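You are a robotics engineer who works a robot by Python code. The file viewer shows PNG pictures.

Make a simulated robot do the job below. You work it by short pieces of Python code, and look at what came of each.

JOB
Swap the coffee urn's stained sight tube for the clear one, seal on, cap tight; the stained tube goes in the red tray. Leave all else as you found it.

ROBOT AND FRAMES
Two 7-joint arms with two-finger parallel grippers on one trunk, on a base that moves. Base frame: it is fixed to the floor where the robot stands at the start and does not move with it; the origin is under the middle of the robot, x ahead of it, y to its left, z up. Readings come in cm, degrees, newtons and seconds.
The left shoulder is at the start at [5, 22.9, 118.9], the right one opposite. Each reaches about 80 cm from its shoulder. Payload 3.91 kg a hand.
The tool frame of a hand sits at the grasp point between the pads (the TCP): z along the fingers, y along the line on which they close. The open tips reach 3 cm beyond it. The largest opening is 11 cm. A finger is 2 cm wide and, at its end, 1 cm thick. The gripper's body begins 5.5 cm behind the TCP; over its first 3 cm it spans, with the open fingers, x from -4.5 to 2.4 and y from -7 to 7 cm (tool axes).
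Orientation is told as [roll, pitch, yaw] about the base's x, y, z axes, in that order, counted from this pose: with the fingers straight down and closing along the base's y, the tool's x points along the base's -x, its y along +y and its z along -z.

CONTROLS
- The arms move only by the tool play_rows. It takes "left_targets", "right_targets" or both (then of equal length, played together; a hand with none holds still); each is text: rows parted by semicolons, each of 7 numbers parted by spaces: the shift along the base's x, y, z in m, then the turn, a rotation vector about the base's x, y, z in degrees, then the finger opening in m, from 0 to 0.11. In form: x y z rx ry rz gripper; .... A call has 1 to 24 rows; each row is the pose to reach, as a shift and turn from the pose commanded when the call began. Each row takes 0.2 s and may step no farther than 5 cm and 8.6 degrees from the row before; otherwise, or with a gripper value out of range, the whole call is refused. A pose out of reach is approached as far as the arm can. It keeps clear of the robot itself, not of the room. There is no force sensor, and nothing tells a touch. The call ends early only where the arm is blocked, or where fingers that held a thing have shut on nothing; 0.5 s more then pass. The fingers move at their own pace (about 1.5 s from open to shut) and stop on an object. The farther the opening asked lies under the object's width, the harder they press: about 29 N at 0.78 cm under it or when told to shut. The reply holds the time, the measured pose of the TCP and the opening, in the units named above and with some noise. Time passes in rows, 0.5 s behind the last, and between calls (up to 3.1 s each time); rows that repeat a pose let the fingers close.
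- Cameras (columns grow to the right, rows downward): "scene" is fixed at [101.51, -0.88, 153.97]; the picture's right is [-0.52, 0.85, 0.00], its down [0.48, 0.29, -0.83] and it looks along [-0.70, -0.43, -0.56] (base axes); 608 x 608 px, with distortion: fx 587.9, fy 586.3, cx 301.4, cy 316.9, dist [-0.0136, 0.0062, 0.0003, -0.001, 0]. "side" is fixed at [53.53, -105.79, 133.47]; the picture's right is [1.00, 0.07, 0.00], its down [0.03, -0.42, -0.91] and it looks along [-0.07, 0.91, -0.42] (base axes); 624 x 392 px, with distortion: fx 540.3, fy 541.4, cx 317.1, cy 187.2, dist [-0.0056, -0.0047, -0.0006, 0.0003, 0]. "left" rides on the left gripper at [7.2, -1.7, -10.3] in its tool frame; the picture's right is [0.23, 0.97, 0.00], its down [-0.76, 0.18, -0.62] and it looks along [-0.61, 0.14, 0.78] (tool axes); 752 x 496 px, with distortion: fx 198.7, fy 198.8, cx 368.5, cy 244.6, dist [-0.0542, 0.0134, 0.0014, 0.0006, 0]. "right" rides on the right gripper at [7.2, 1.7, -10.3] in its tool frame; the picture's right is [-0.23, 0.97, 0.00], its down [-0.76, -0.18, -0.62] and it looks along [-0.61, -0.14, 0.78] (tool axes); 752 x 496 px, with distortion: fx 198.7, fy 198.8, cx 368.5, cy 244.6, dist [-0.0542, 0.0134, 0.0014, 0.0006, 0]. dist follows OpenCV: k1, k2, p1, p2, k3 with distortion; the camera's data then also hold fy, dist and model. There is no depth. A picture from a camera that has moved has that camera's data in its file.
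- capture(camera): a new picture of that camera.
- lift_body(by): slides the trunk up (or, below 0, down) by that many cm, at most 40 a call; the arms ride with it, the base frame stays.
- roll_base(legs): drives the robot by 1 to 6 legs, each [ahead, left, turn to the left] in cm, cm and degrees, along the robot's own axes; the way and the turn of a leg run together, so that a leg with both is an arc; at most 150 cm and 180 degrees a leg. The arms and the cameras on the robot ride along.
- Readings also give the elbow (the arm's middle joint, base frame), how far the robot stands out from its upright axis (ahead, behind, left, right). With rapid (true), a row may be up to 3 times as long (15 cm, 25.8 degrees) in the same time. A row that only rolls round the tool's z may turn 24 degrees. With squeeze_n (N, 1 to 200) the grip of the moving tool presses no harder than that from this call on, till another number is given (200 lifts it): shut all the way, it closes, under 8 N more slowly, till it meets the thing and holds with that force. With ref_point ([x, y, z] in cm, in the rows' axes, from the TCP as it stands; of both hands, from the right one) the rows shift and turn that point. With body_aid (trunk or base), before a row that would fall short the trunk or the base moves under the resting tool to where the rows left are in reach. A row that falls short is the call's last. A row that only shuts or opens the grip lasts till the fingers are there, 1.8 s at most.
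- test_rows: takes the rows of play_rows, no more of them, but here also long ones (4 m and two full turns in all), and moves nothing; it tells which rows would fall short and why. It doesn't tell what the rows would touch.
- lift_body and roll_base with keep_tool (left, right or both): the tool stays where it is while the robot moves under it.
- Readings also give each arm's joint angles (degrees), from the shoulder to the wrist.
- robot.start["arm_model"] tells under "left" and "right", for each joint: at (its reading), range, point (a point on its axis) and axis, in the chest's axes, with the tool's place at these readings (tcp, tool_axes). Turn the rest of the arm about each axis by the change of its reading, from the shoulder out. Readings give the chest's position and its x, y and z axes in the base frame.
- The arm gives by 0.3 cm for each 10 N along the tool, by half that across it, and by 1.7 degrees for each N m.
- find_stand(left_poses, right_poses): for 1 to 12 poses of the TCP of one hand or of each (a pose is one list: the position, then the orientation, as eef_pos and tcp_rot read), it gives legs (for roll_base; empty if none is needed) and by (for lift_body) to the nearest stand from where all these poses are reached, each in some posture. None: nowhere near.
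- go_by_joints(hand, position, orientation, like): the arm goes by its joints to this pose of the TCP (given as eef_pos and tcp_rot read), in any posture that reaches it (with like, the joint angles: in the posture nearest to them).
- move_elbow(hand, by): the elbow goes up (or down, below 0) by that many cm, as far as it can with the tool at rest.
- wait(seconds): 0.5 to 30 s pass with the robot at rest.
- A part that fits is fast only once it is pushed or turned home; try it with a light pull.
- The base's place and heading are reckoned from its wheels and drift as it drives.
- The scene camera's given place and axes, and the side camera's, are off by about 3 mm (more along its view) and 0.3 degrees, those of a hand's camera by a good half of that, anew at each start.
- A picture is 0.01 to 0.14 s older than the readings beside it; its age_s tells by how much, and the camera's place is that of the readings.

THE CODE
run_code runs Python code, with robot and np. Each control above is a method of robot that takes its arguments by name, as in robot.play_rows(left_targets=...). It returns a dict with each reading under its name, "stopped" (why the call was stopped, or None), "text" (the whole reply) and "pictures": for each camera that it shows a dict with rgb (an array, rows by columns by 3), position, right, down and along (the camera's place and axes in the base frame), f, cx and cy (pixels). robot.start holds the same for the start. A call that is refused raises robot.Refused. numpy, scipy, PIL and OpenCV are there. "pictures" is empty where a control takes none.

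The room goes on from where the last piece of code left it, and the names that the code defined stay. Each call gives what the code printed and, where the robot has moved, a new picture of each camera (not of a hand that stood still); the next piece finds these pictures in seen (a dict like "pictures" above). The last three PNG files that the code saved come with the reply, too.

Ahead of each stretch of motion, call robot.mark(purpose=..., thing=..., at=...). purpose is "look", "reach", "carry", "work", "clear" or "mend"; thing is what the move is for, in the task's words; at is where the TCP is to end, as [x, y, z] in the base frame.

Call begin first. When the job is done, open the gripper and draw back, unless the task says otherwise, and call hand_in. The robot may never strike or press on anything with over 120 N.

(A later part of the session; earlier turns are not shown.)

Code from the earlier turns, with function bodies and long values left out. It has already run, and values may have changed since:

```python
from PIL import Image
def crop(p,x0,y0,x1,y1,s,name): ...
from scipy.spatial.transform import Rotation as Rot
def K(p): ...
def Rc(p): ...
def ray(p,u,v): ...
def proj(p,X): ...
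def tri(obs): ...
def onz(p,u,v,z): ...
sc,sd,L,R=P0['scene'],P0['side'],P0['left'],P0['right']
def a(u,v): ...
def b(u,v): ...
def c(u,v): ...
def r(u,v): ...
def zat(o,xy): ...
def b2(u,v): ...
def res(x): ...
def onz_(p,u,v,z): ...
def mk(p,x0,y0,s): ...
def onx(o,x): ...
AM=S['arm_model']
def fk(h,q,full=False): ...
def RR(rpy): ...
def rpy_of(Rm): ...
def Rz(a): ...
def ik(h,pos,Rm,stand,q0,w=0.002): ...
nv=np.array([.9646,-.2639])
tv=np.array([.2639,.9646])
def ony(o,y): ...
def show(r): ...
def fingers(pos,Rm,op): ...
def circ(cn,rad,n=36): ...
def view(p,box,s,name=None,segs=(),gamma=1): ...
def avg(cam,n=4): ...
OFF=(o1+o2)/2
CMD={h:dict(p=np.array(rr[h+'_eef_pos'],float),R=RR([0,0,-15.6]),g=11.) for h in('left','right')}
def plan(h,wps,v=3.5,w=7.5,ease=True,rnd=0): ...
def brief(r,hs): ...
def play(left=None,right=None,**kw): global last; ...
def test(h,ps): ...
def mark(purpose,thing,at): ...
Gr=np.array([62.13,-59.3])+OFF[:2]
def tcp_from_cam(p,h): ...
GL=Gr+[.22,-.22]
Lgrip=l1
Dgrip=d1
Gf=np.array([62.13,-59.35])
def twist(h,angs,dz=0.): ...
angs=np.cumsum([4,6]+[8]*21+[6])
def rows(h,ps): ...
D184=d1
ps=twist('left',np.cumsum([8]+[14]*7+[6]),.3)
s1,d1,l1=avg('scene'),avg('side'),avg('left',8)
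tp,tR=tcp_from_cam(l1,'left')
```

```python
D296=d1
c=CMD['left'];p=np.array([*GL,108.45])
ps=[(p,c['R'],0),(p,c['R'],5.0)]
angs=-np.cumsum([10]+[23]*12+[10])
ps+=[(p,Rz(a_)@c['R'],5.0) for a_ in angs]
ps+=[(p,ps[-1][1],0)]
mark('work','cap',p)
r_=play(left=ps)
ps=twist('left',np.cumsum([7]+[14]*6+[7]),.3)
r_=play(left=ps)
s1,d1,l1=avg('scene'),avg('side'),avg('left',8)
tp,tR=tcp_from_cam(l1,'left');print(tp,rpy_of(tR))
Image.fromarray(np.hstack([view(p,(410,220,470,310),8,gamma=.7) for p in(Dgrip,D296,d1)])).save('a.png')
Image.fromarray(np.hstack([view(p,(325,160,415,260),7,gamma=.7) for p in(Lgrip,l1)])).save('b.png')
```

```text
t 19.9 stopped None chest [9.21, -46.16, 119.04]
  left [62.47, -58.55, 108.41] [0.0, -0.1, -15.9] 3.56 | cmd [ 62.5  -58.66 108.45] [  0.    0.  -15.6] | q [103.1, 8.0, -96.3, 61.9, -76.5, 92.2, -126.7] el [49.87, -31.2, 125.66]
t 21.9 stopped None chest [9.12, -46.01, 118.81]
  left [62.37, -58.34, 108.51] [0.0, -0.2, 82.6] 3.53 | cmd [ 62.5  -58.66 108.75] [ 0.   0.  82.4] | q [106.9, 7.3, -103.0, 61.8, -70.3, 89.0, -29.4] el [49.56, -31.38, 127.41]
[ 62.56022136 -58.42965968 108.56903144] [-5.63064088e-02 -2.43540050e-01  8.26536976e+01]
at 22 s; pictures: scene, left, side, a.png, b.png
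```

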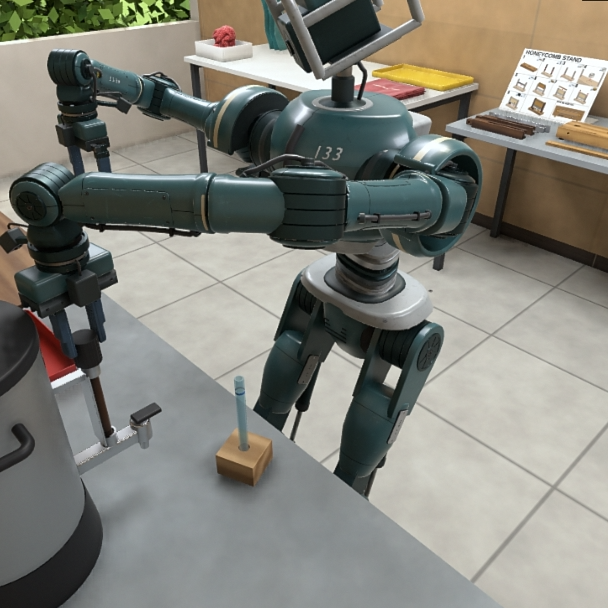

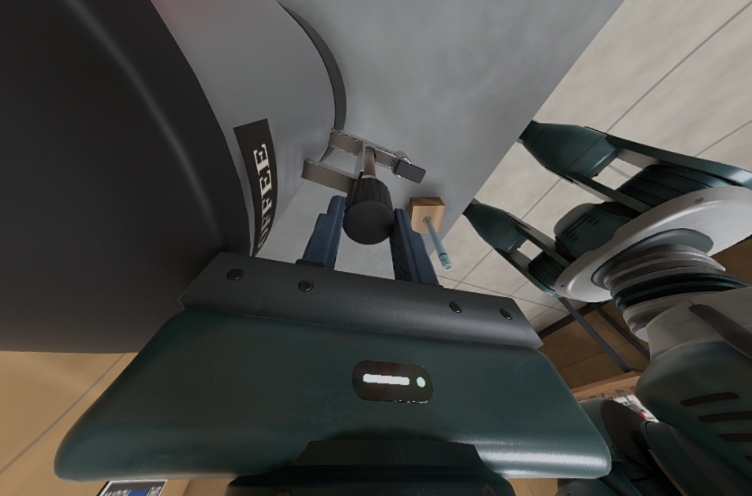

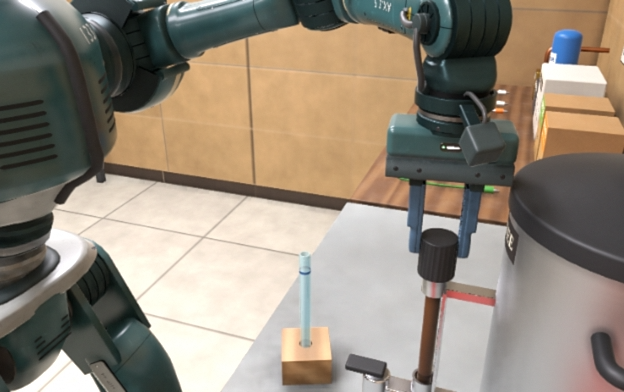

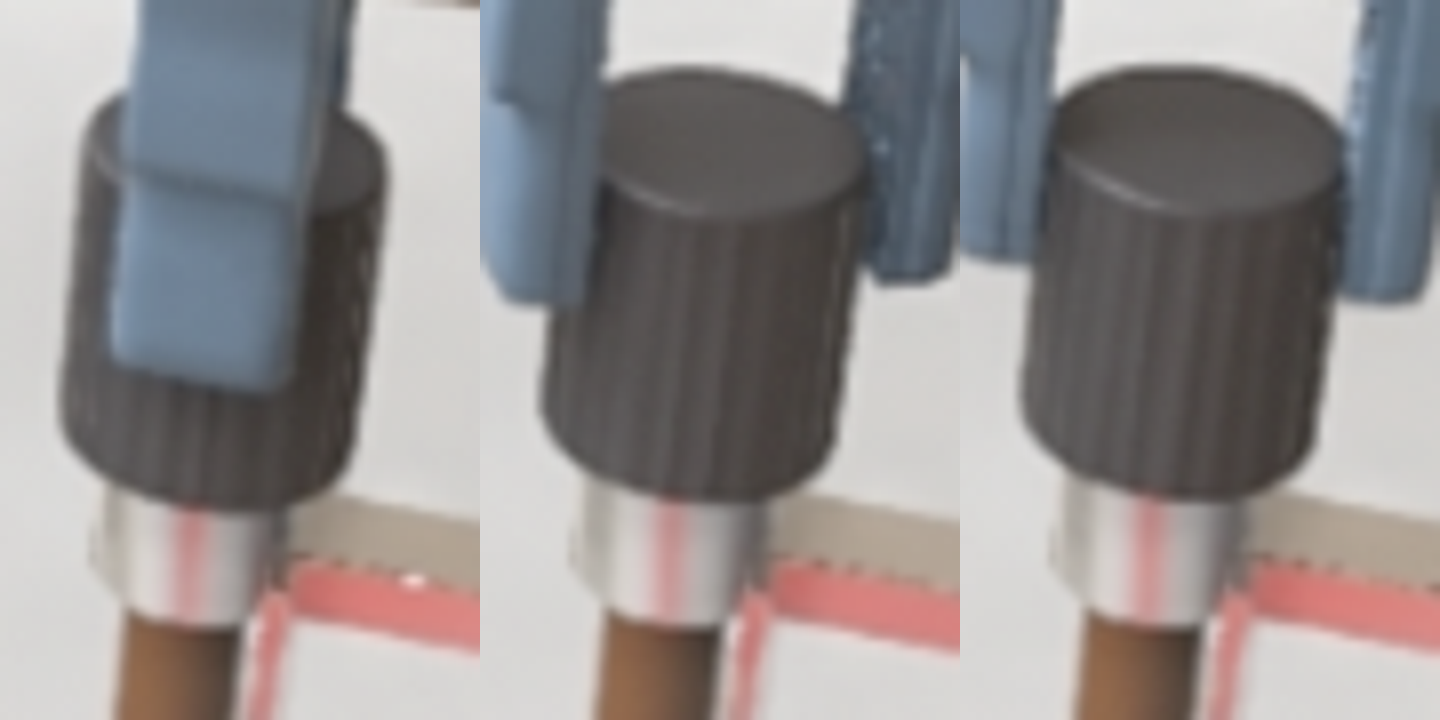

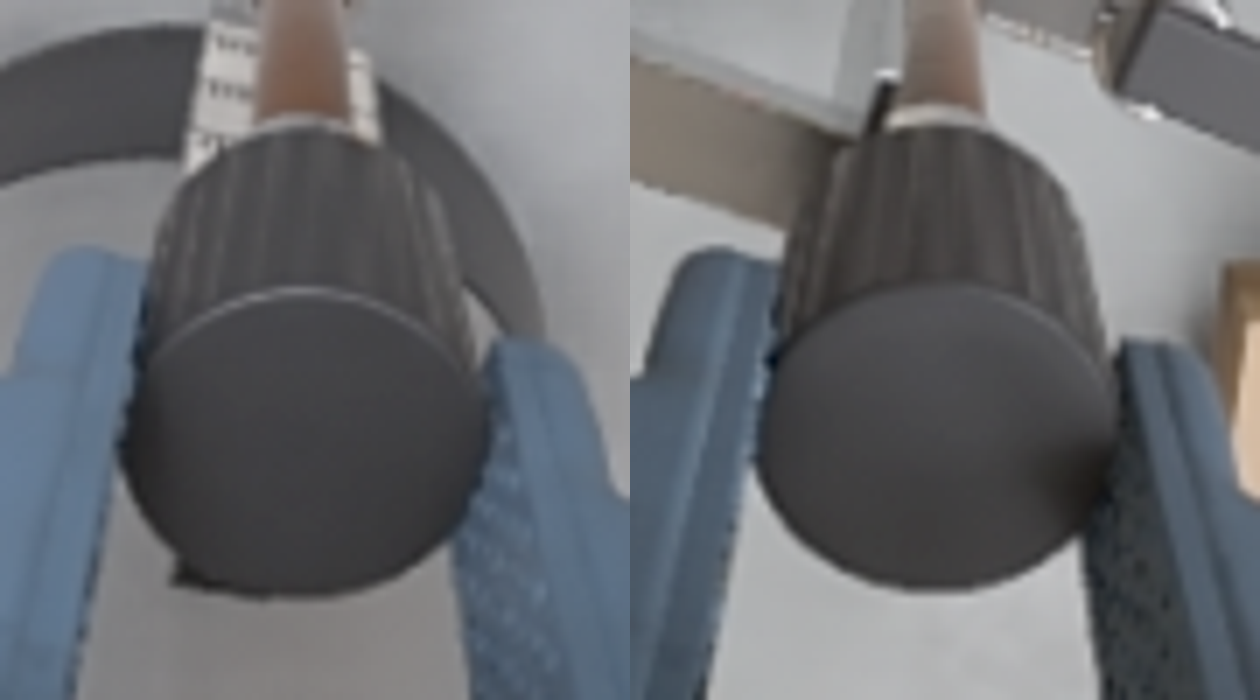

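```python
D394=d1
def capedge(p):
    g=p['rgb'][:,:,0].astype(float)[270:295,430:437].mean(1)
    lo=g[:5].mean();hi=g[-6:].mean();return 270+len(g)-((g-lo)/(hi-lo)).sum()
print([round(capedge(p),2) for p in(Dgrip,D184,D296,D394)])
ps=twist('left',np.cumsum([7]+[14]*6+[7]),.1)
r_=play(left=ps)
s1,d1,l1=avg('scene'),avg('side'),avg('left',8)
tp,tR=tcp_from_cam(l1,'left');print(tp,rpy_of(tR),capedge(d1))
Image.fromarray(np.hstack([view(p,(410,220,470,310),8,gamma=.7) for p in(Dgrip,D394,d1)])).save('a.png')
```

```text
[np.float64(283.7), np.float64(283.47), np.float64(283.06), np.float64(282.96)]
t 23.8 stopped None chest [9.37, -46.18, 118.94]
  left [62.28, -58.53, 108.56] [-0.2, -0.4, -179.8] 3.53 | cmd [ 62.5  -58.66 108.85] [   0.     0.  -179.6] | q [111.7, 5.9, -112.0, 62.0, -61.4, 84.3, 66.3] el [48.47, -31.65, 129.99]
[ 62.41508583 -58.43360912 108.6967551 ] [-1.22726196e-01 -2.40974823e-01 -1.79717638e+02] 282.411293133496
at 24 s; pictures: scene, left, side, a.png
```

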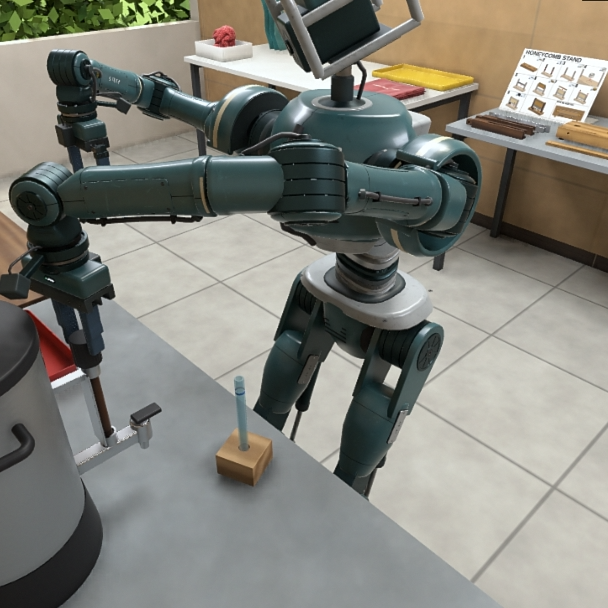

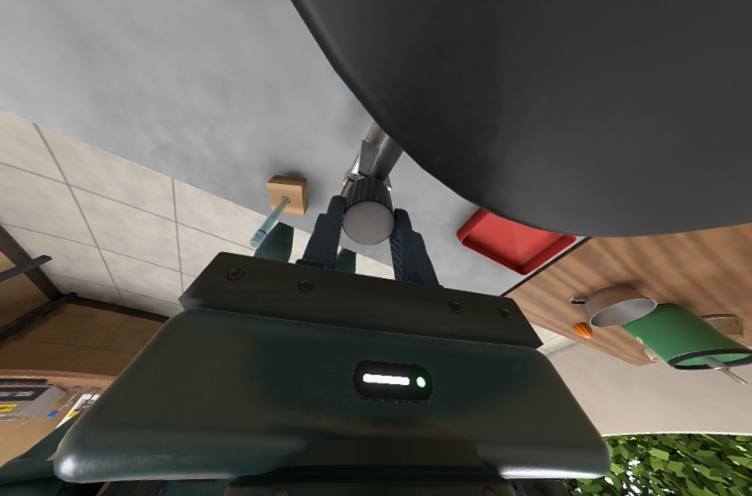

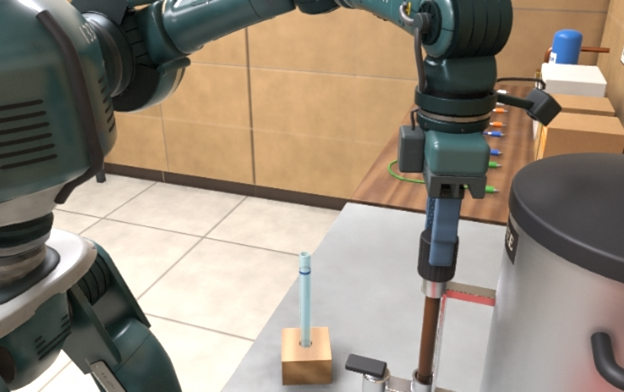

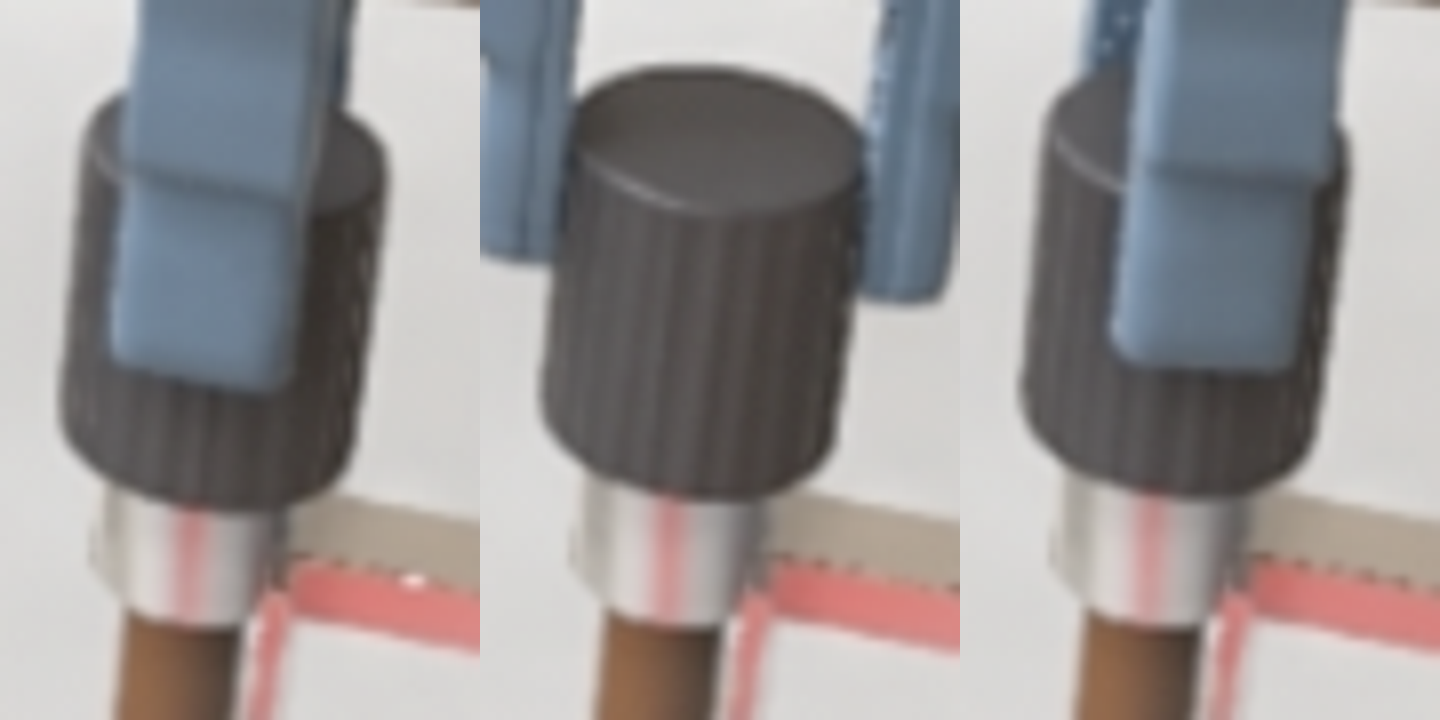

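```python
D492=d1
ps=twist('left',np.cumsum([9]+[14]*6+[7]),.15)
r_=play(left=ps)
s1,d1,l1=avg('scene'),avg('side'),avg('left',8)
tp,tR=tcp_from_cam(l1,'left');print(tp,rpy_of(tR),capedge(d1))
Image.fromarray(np.hstack([view(p,(410,220,470,310),8,gamma=.7) for p in(Dgrip,D492,d1)])).save('a.png')
```

```text
t 25.7 stopped None chest [9.4, -46.19, 118.92]
  left [62.58, -58.54, 108.64] [-0.1, -0.3, -79.5] 3.53 | cmd [ 62.5  -58.66 109.  ] [  0.    0.  -79.6] | q [118.3, 2.5, -124.9, 62.1, -48.5, 77.6, 162.0] el [47.16, -33.0, 132.32]
[ 62.48389315 -58.46807522 108.55917677] [ -0.11463609  -0.25825211 -79.4825181 ] 282.1934138779001
at 26 s; pictures: scene, left, side, a.png
```

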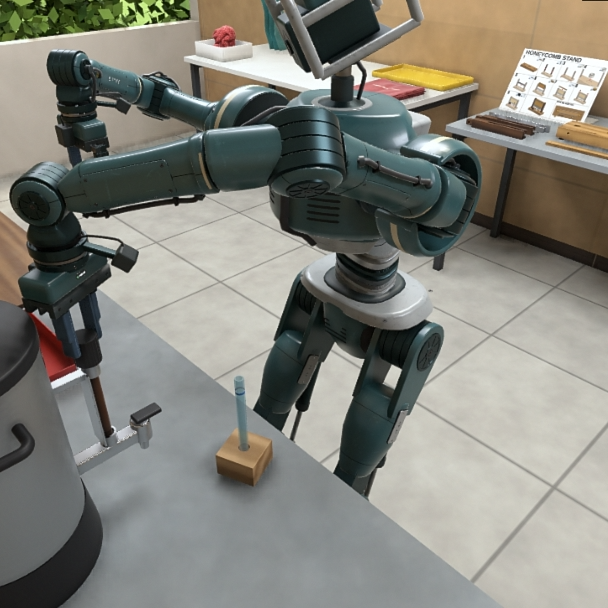

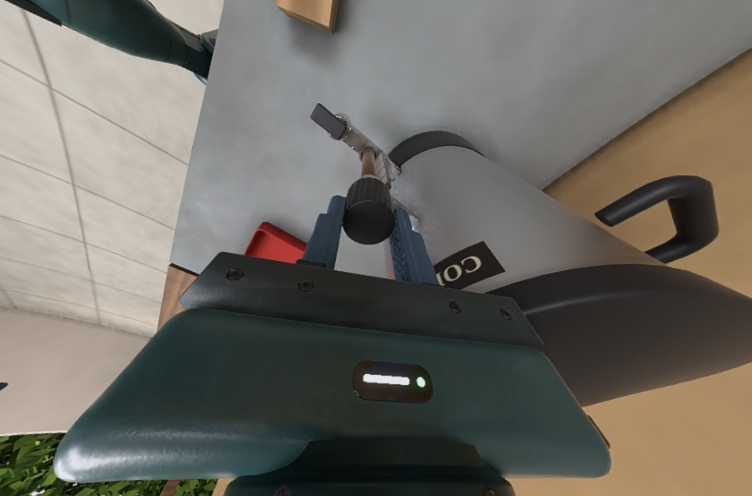

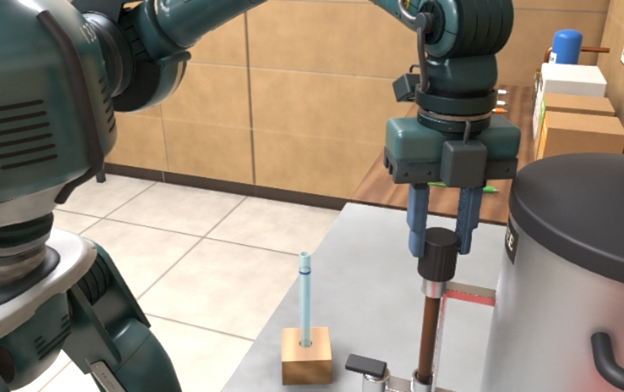

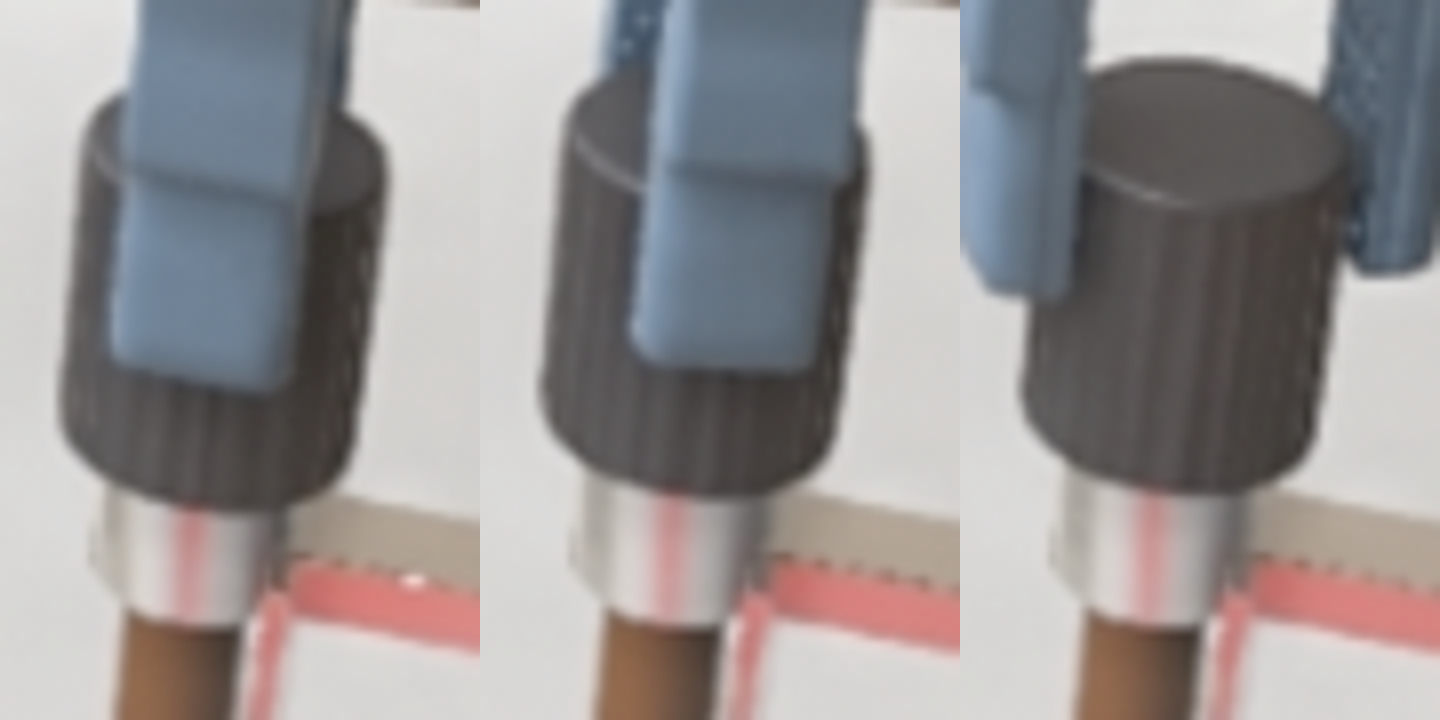

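```python
D592=d1
c=CMD['left'];p=np.array([*GL,108.55])
ps=[(p,c['R'],0),(p,c['R'],5.0)]
angs=-np.cumsum([10]+[23]*12+[10])
ps+=[(p,Rz(a_)@c['R'],5.0) for a_ in angs]
ps+=[(p,ps[-1][1],0)]
mark('work','cap',p)
r_=play(left=ps)
ps=twist('left',np.cumsum([8]+[16]*9+[8]),.4)
r_=play(left=ps)
s1,d1,l1=avg('scene'),avg('side'),avg('left',8)
tp,tR=tcp_from_cam(l1,'left');print(tp,rpy_of(tR),capedge(d1))
Image.fromarray(np.hstack([view(p,(410,220,470,310),8,gamma=.7) for p in(Dgrip,D592,d1)])).save('a.png')
```

```text
t 30.1 stopped None chest [9.36, -46.15, 118.9]
  left [62.6, -58.53, 108.51] [0.0, 0.2, -15.7] 3.6 | cmd [ 62.5  -58.66 108.55] [  0.    0.  -15.6] | q [103.8, 7.6, -97.3, 61.2, -75.3, 92.0, -127.2] el [49.7, -31.28, 125.96]
t 32.7 stopped None chest [9.37, -46.13, 118.96]
  left [62.24, -58.36, 108.54] [0.2, -0.4, 144.2] 3.6 | cmd [ 62.5  -58.66 108.95] [  0.    0.  144.4] | q [109.8, 6.5, -108.3, 61.8, -64.9, 86.4, 31.1] el [48.78, -31.81, 128.96]
[ 62.41248342 -58.39162952 108.73665661] [ 5.84321228e-02 -3.55864037e-01  1.44310783e+02] 281.76314603625775
at 33 s; pictures: scene, left, side, a.png
```

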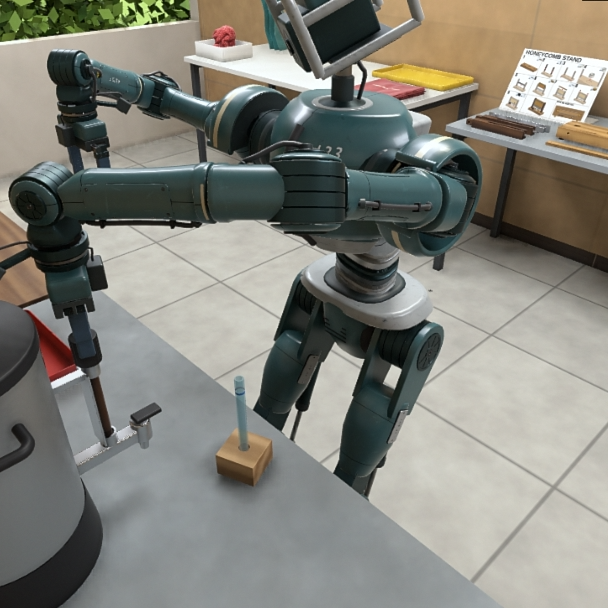

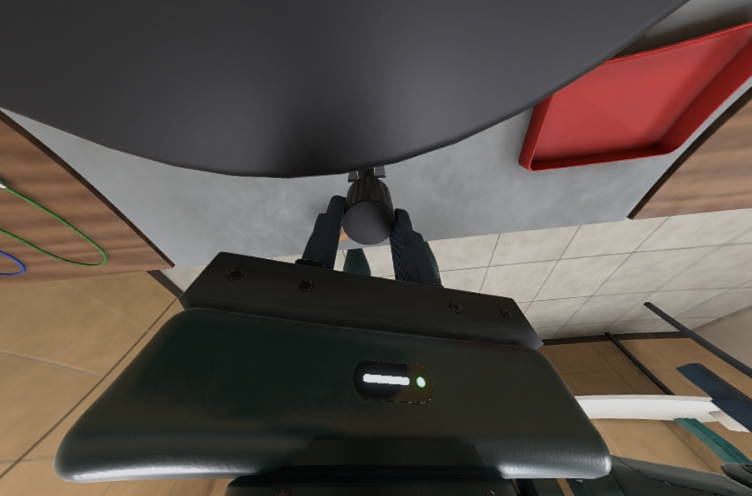

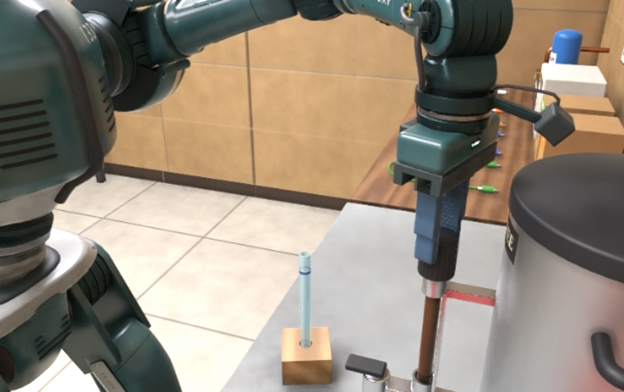

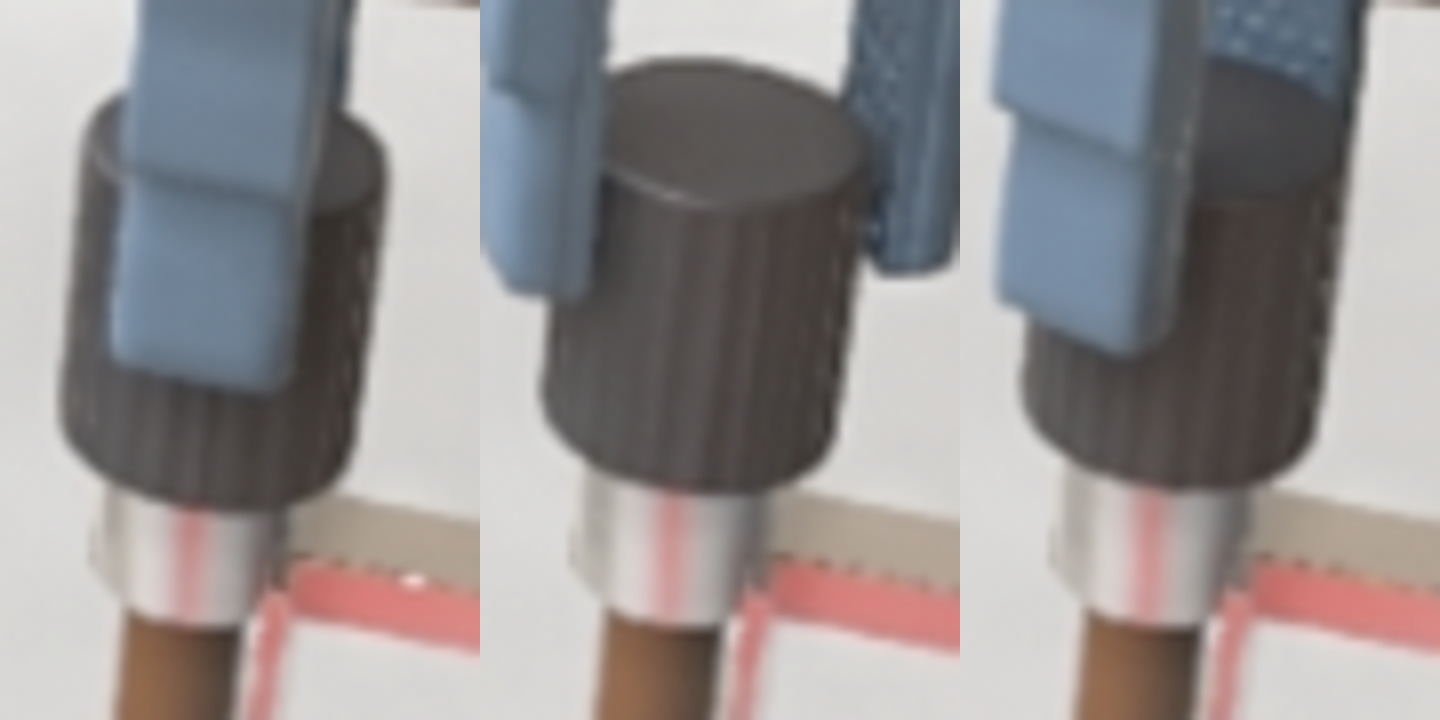

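```python
D752=d1
ps=twist('left',np.cumsum([8]+[15]*8+[8]),.1)
r_=play(left=ps)
s1,d1,l1=avg('scene'),avg('side'),avg('left',8)
tp,tR=tcp_from_cam(l1,'left');print(tp,rpy_of(tR),capedge(d1))
Image.fromarray(np.hstack([view(p,(410,220,470,310),8,gamma=.7) for p in(Dgrip,D752,d1)])).save('a.png')
```

```text
t 35.0 stopped None chest [9.39, -46.19, 118.95]
  left [62.41, -58.62, 108.68] [0.0, -0.3, -79.7] 3.6 | cmd [ 62.5  -58.66 109.05] [  0.    0.  -79.6] | q [118.6, 2.1, -125.8, 61.8, -47.5, 77.4, 161.5] el [46.75, -33.58, 133.03]
[ 62.44168911 -58.58099777 108.81759098] [-4.55015842e-02 -2.29621949e-01 -7.96799618e+01] 281.635255188289
at 35 s; pictures: scene, left, side, a.png
```

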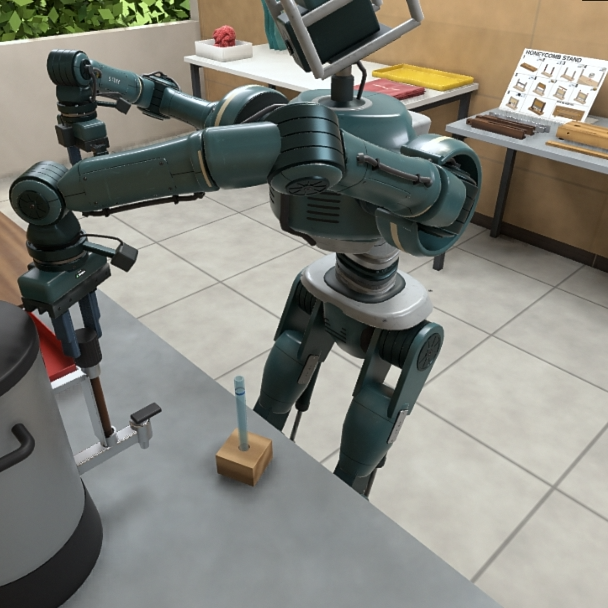

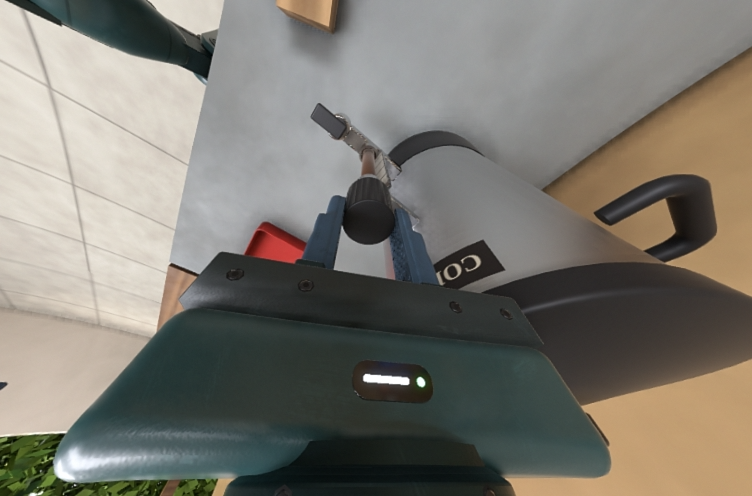

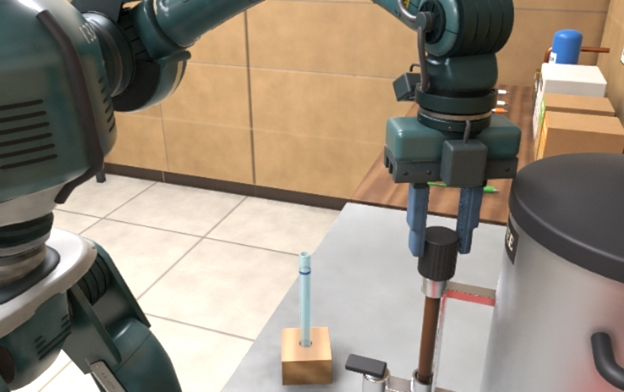

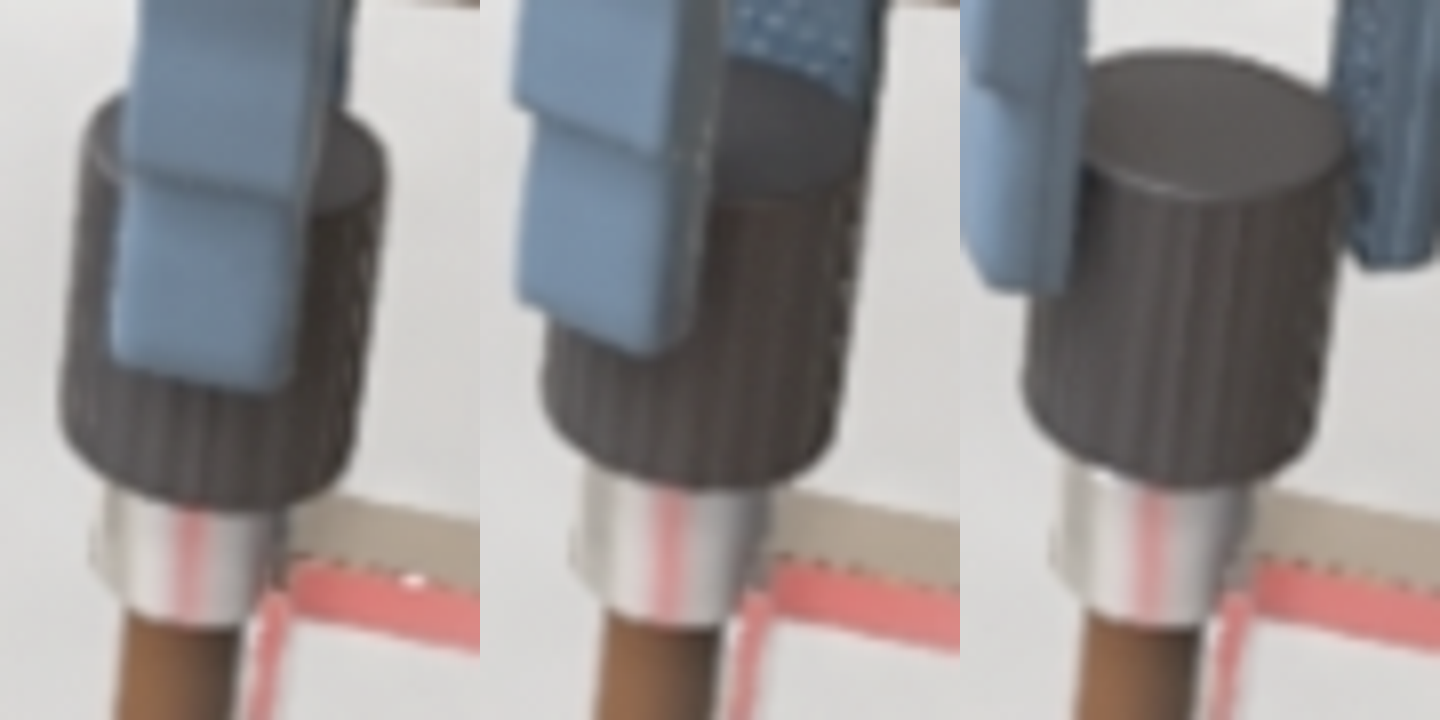

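```python
D888=d1
c=CMD['left'];p=np.array([*GL,108.65])
ps=[(p,c['R'],0),(p,c['R'],5.0)]
angs=-np.cumsum([10]+[23]*12+[10])
p=np.array([*GL,108.55])
ps+=[(p+[0,0,.1*(1-(i+1)/14)],Rz(a_)@c['R'],5.0) for i,a_ in enumerate(angs)]
ps+=[(p,ps[-1][1],0)]
mark('work','cap',p)
r_=play(left=ps)
ps=twist('left',np.cumsum([8]+[16]*12+[8]),.45)
r_=play(left=ps)
s1,d1,l1=avg('scene'),avg('side'),avg('left',8)
tp,tR=tcp_from_cam(l1,'left');print(tp,rpy_of(tR),capedge(d1))
Image.fromarray(np.hstack([view(p,(410,220,470,310),8,gamma=.7) for p in(Dgrip,D888,d1)])).save('a.png')
```

```text
t 39.4 stopped None chest [9.36, -46.16, 118.95]
  left [62.61, -58.68, 108.55] [0.2, 0.1, -15.7] 3.6 | cmd [ 62.5  -58.66 108.55] [  0.    0.  -15.6] | q [103.5, 7.6, -96.7, 61.2, -76.0, 92.4, -127.0] el [49.91, -31.4, 125.86]
t 42.6 stopped None chest [9.15, -46.13, 118.98]
  left [62.39, -58.47, 109.01] [0.1, -0.1, -167.5] 3.6 | cmd [ 62.5  -58.66 109.  ] [   0.     0.  -167.6] | q [112.4, 5.5, -112.8, 61.6, -60.4, 84.0, 78.0] el [48.45, -32.29, 130.15]
[ 62.33198707 -58.58883528 109.27477799] [-7.03413041e-02 -5.45315341e-02 -1.67577311e+02] 278.0374132627513
at 43 s; pictures: scene, left, side, a.png
```

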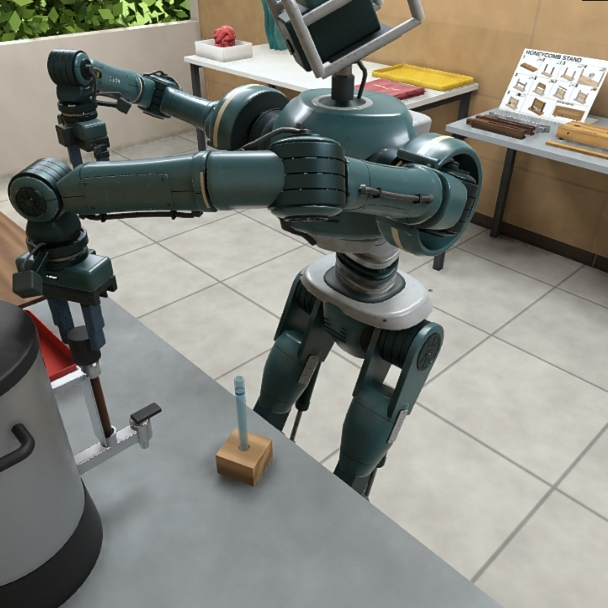

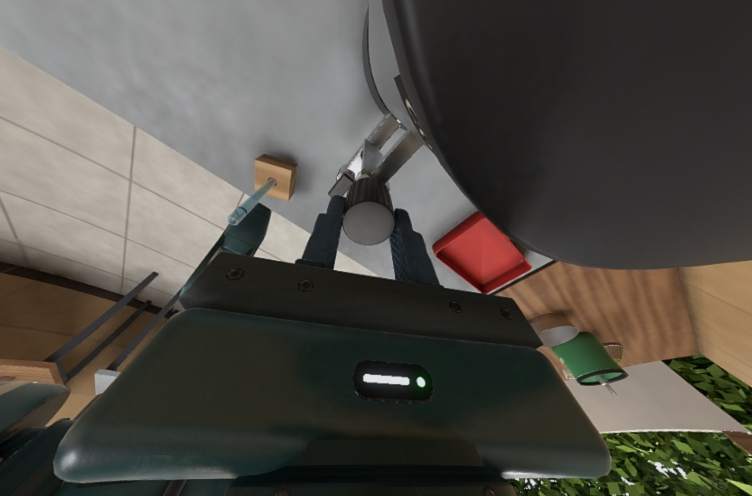

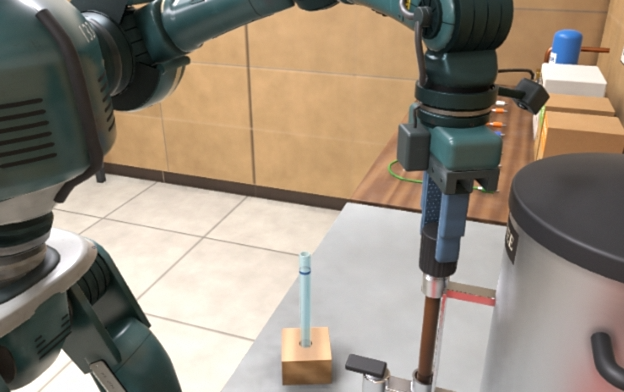

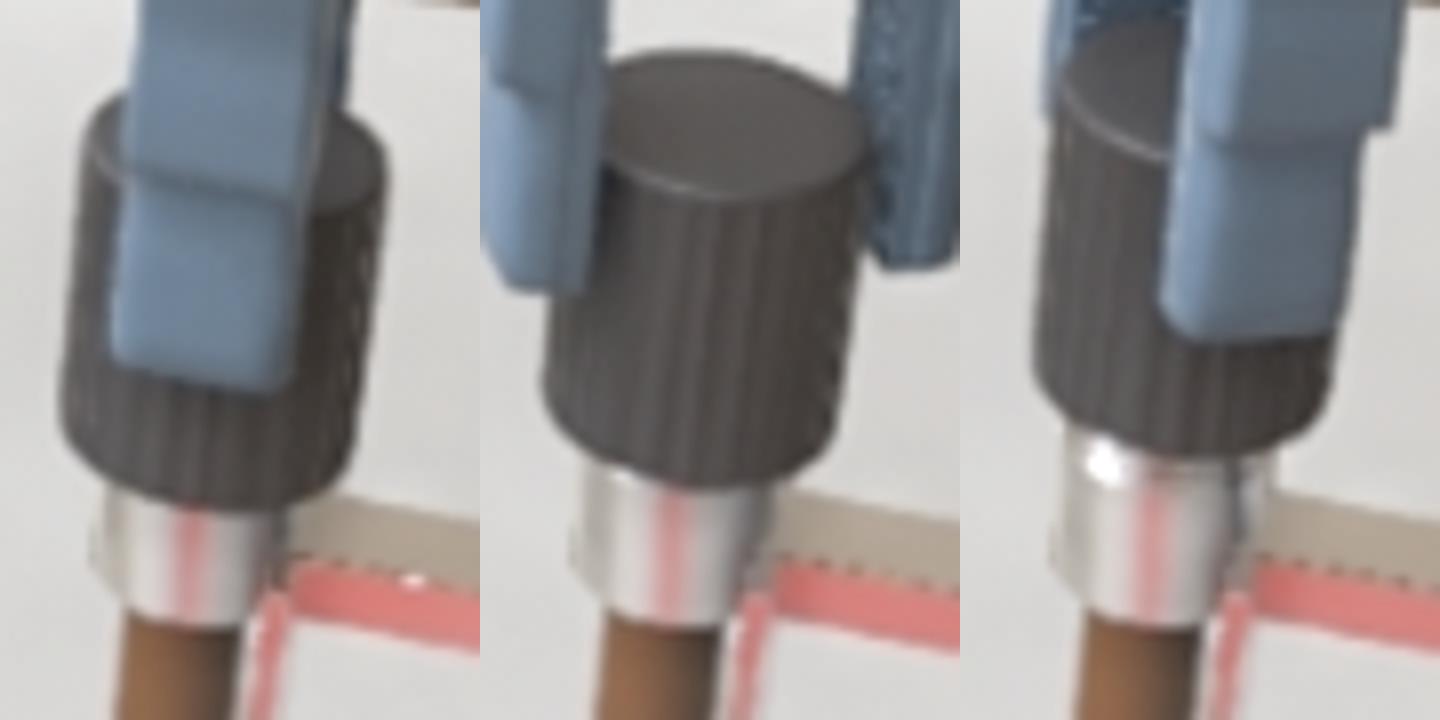

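```python
Dfree=d1;Sfree=s1;Lfree=l1;CAPFREE=dict(CMD['left'])
mark('carry','cap',[*GL,114.5])
r_=play(left=plan('left',[([*GL,114.5],None,None)],v=1.5))
s1,d1,r1=avg('scene'),avg('side'),avg('right')
view(d1,(400,190,480,310),9,'a.png',gamma=.8);view(s1,(55,310,125,400),12,'b.png',gamma=.8);view(r1,(620,230,752,320),9,'c.png',gamma=.8)
```

```text
t 44.0 stopped None chest [9.18, -46.14, 118.97]
  left [62.54, -58.5, 114.55] [0.2, 0.1, -167.8] 3.6 | cmd [ 62.5  -58.66 114.5 ] [   0.     0.  -167.6] | q [116.4, 4.3, -110.3, 56.4, -58.5, 90.5, 75.4] el [47.45, -32.51, 132.14]
at 44 s; pictures: scene, left, side, a.png, b.png, c.png
```

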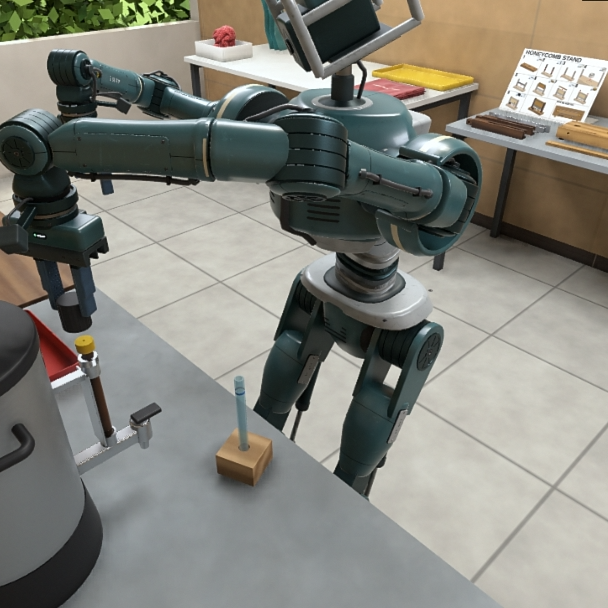

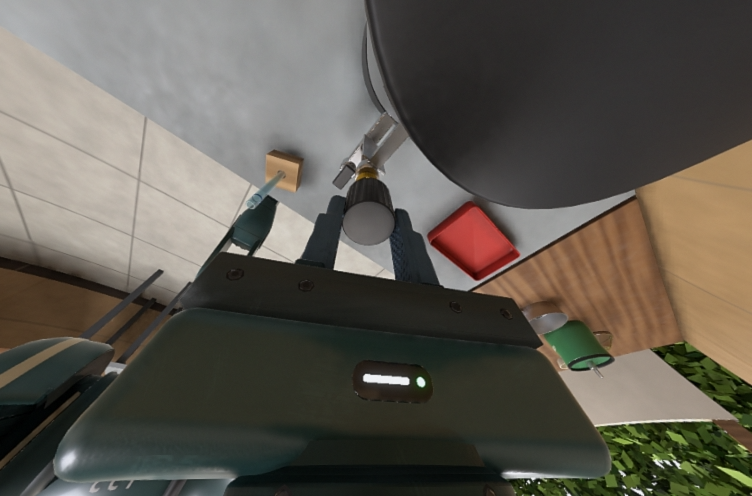

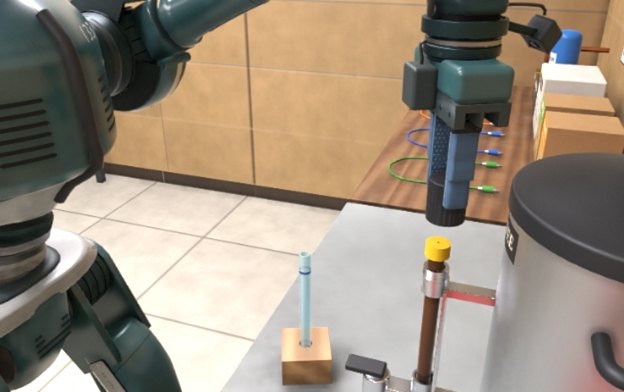

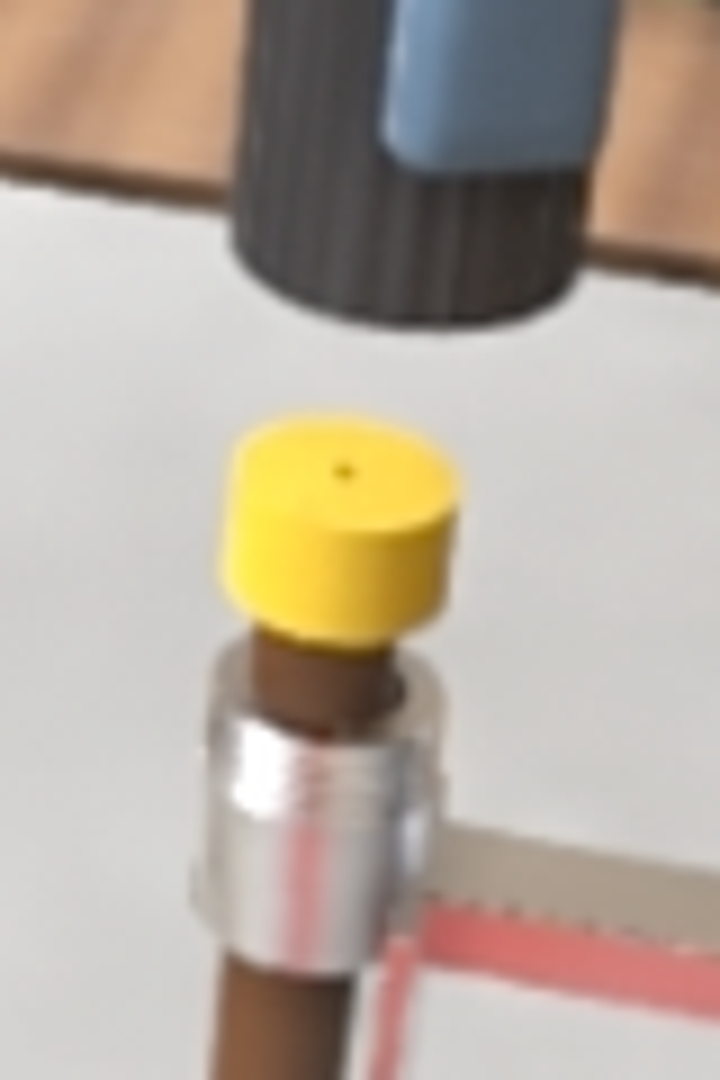

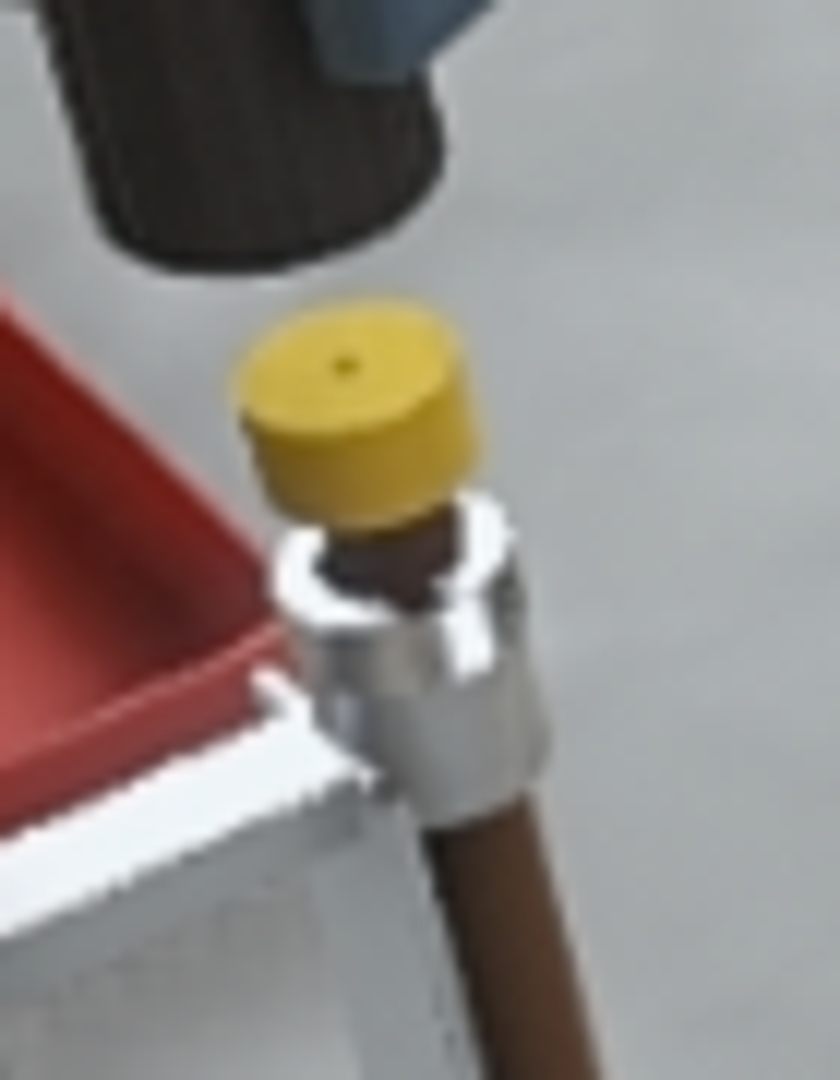

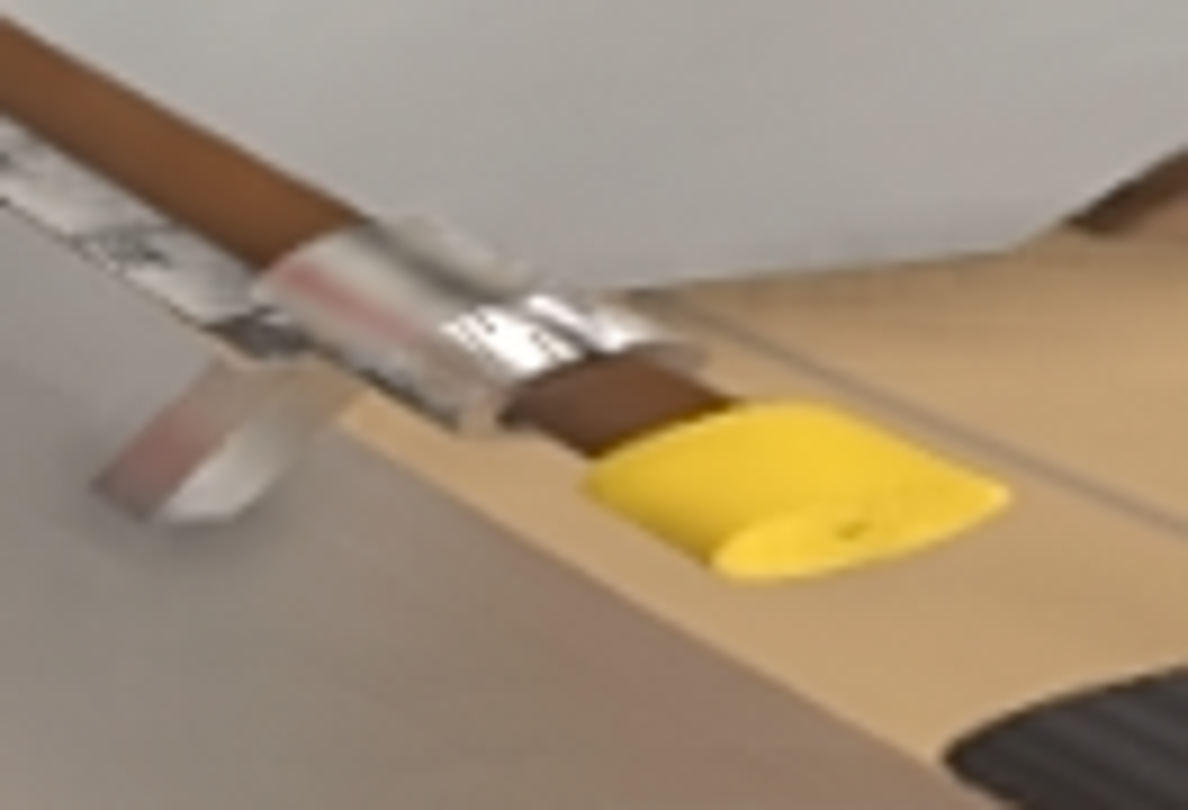

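```python
Dseal0,Sseal0=d1,s1
A_=mk(sc,55,310,12);B_=mk(sd,400,190,9)
print('seal top',tri([A_(346,365),B_(344,471)]))
print('collar top',tri([A_(392,557),B_(328,686)]))
print('side: seal l/r',zat(B_(229,465),Gf),zat(B_(461,488),Gf),'collar l/r',zat(B_(209,680),Gf),zat(B_(447,700),Gf),'tube',zat(B_(252,650),Gf),zat(B_(394,660),Gf),'bore r',zat(B_(405,692),Gf))
dv=(sd['position'][:2]-Gf);dv/=np.linalg.norm(dv)
print('seal top front',zat(B_(345,532),Gf+1.2*dv),'seal bottom',zat(B_(338,645),Gf+1.2*dv),'collar top',zat(B_(328,744),Gf+1.25*dv),'collar bottom',zat(B_(305,974),Gf+1.25*dv))
C_=mk(r1,620,230,9)
print('right cam',zat(C_(853,527),GL))
st=(9.27,-46.1,-15.6,118.9)
q=np.array(AM['right']['at'])
N=np.array([47.45,-44.95])+OFF[:2]
for nm,p,o in [('down',[*GL,108],[0,0,-15]),('down up',[*GL,126],[0,0,-15]),('30',[*GL,108],[0,-30,0]),('30up',[*GL,126],[0,-30,0]),('newdown',[*N,97],[0,0,0]),('newdown',[*N,97],[0,0,30]),('new30',[*N,97],[0,-30,30]),('table',[45,-70,80],[0,0,-15])]:
    print(' R',nm,ik('right',p,RR(o),st,q))
st2=(9.27,-46.1,-15.6,127)
for nm,p,o in [('down',[*GL,108],[0,0,-15]),('down up',[*GL,126],[0,0,-15]),('newdown',[*N,97],[0,0,0]),('table',[45,-70,80],[0,0,-15])]:
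    print(' R2',nm,ik('right',p,RR(o),st2,q))
```

```text
seal top (array([ 62.08, -59.37, 106.52]), [0.2, 0.2])
collar top (array([ 62.15, -59.37, 103.79]), [0.18, 0.18])
side: seal l/r [ 60.69 -59.13 106.51] [ 63.12 -59.56 106.58] collar l/r [ 60.7  -59.13 103.75] [ 63.24 -59.58 103.9 ] tube [ 61.13 -59.19 104.2 ] [ 62.64 -59.45 104.31] bore r [ 62.79 -59.48 103.92]
seal top front [ 61.77 -60.5  106.54] seal bottom [ 61.82 -60.51 105.14] collar top [ 61.82 -60.56 103.91] collar bottom [ 61.84 -60.57 100.89]
right cam [ 62.5  -58.65 106.13]
 R down (array([  86.,   -3.,  -63.,   54., -110.,  109., -128.]), 0.0, array([ 39., -74., 118.]))
 R down up (array([ 119.,  -19., -108.,   10.,  -57.,  112., -149.]), 0.26, array([ 35., -65., 132.]))
 R 30 (array([  77.,    9.,  -63.,   88., -130.,   96., -130.]), 0.0, array([ 36., -81., 113.]))
 R 30up (array([ 101.,    3.,  -58.,   71., -115.,  104., -136.]), 0.0, array([ 37., -78., 126.]))
 R newdown (array([  66.,   -9.,  -71.,   86., -117.,  109., -109.]), 0.0, array([ 37., -71., 107.]))
 R newdown (array([  68.,   -8.,  -73.,   86., -114.,  107., -138.]), 0.0, array([ 37., -71., 108.]))
 R new30 (array([  58.,    3.,  -74.,  111., -140.,   93., -133.]), 0.0, array([ 34., -76., 103.]))
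 R table (array([  40.,   32.,  -63.,  101., -131.,   93., -124.]), 0.0, array([ 21., -89.,  99.]))
 R2 down (array([  77.,   -2.,  -65.,   56., -115.,  103., -128.]), 0.0, array([ 38., -75., 121.]))
 R2 down up (array([ 102.,   -7.,  -69.,   41.,  -97.,  112., -132.]), 0.0, array([ 38., -72., 134.]))
 R2 newdown (array([  57.,   -8.,  -75.,   83., -126.,  102., -113.]), 0.0, array([ 34., -71., 111.]))
 R2 table (array([  35.,   28.,  -65.,   89., -137.,   83., -128.]), 0.0, array([ 21., -87., 104.]))
at 44 s; pictures: none, as the robot has not moved
```

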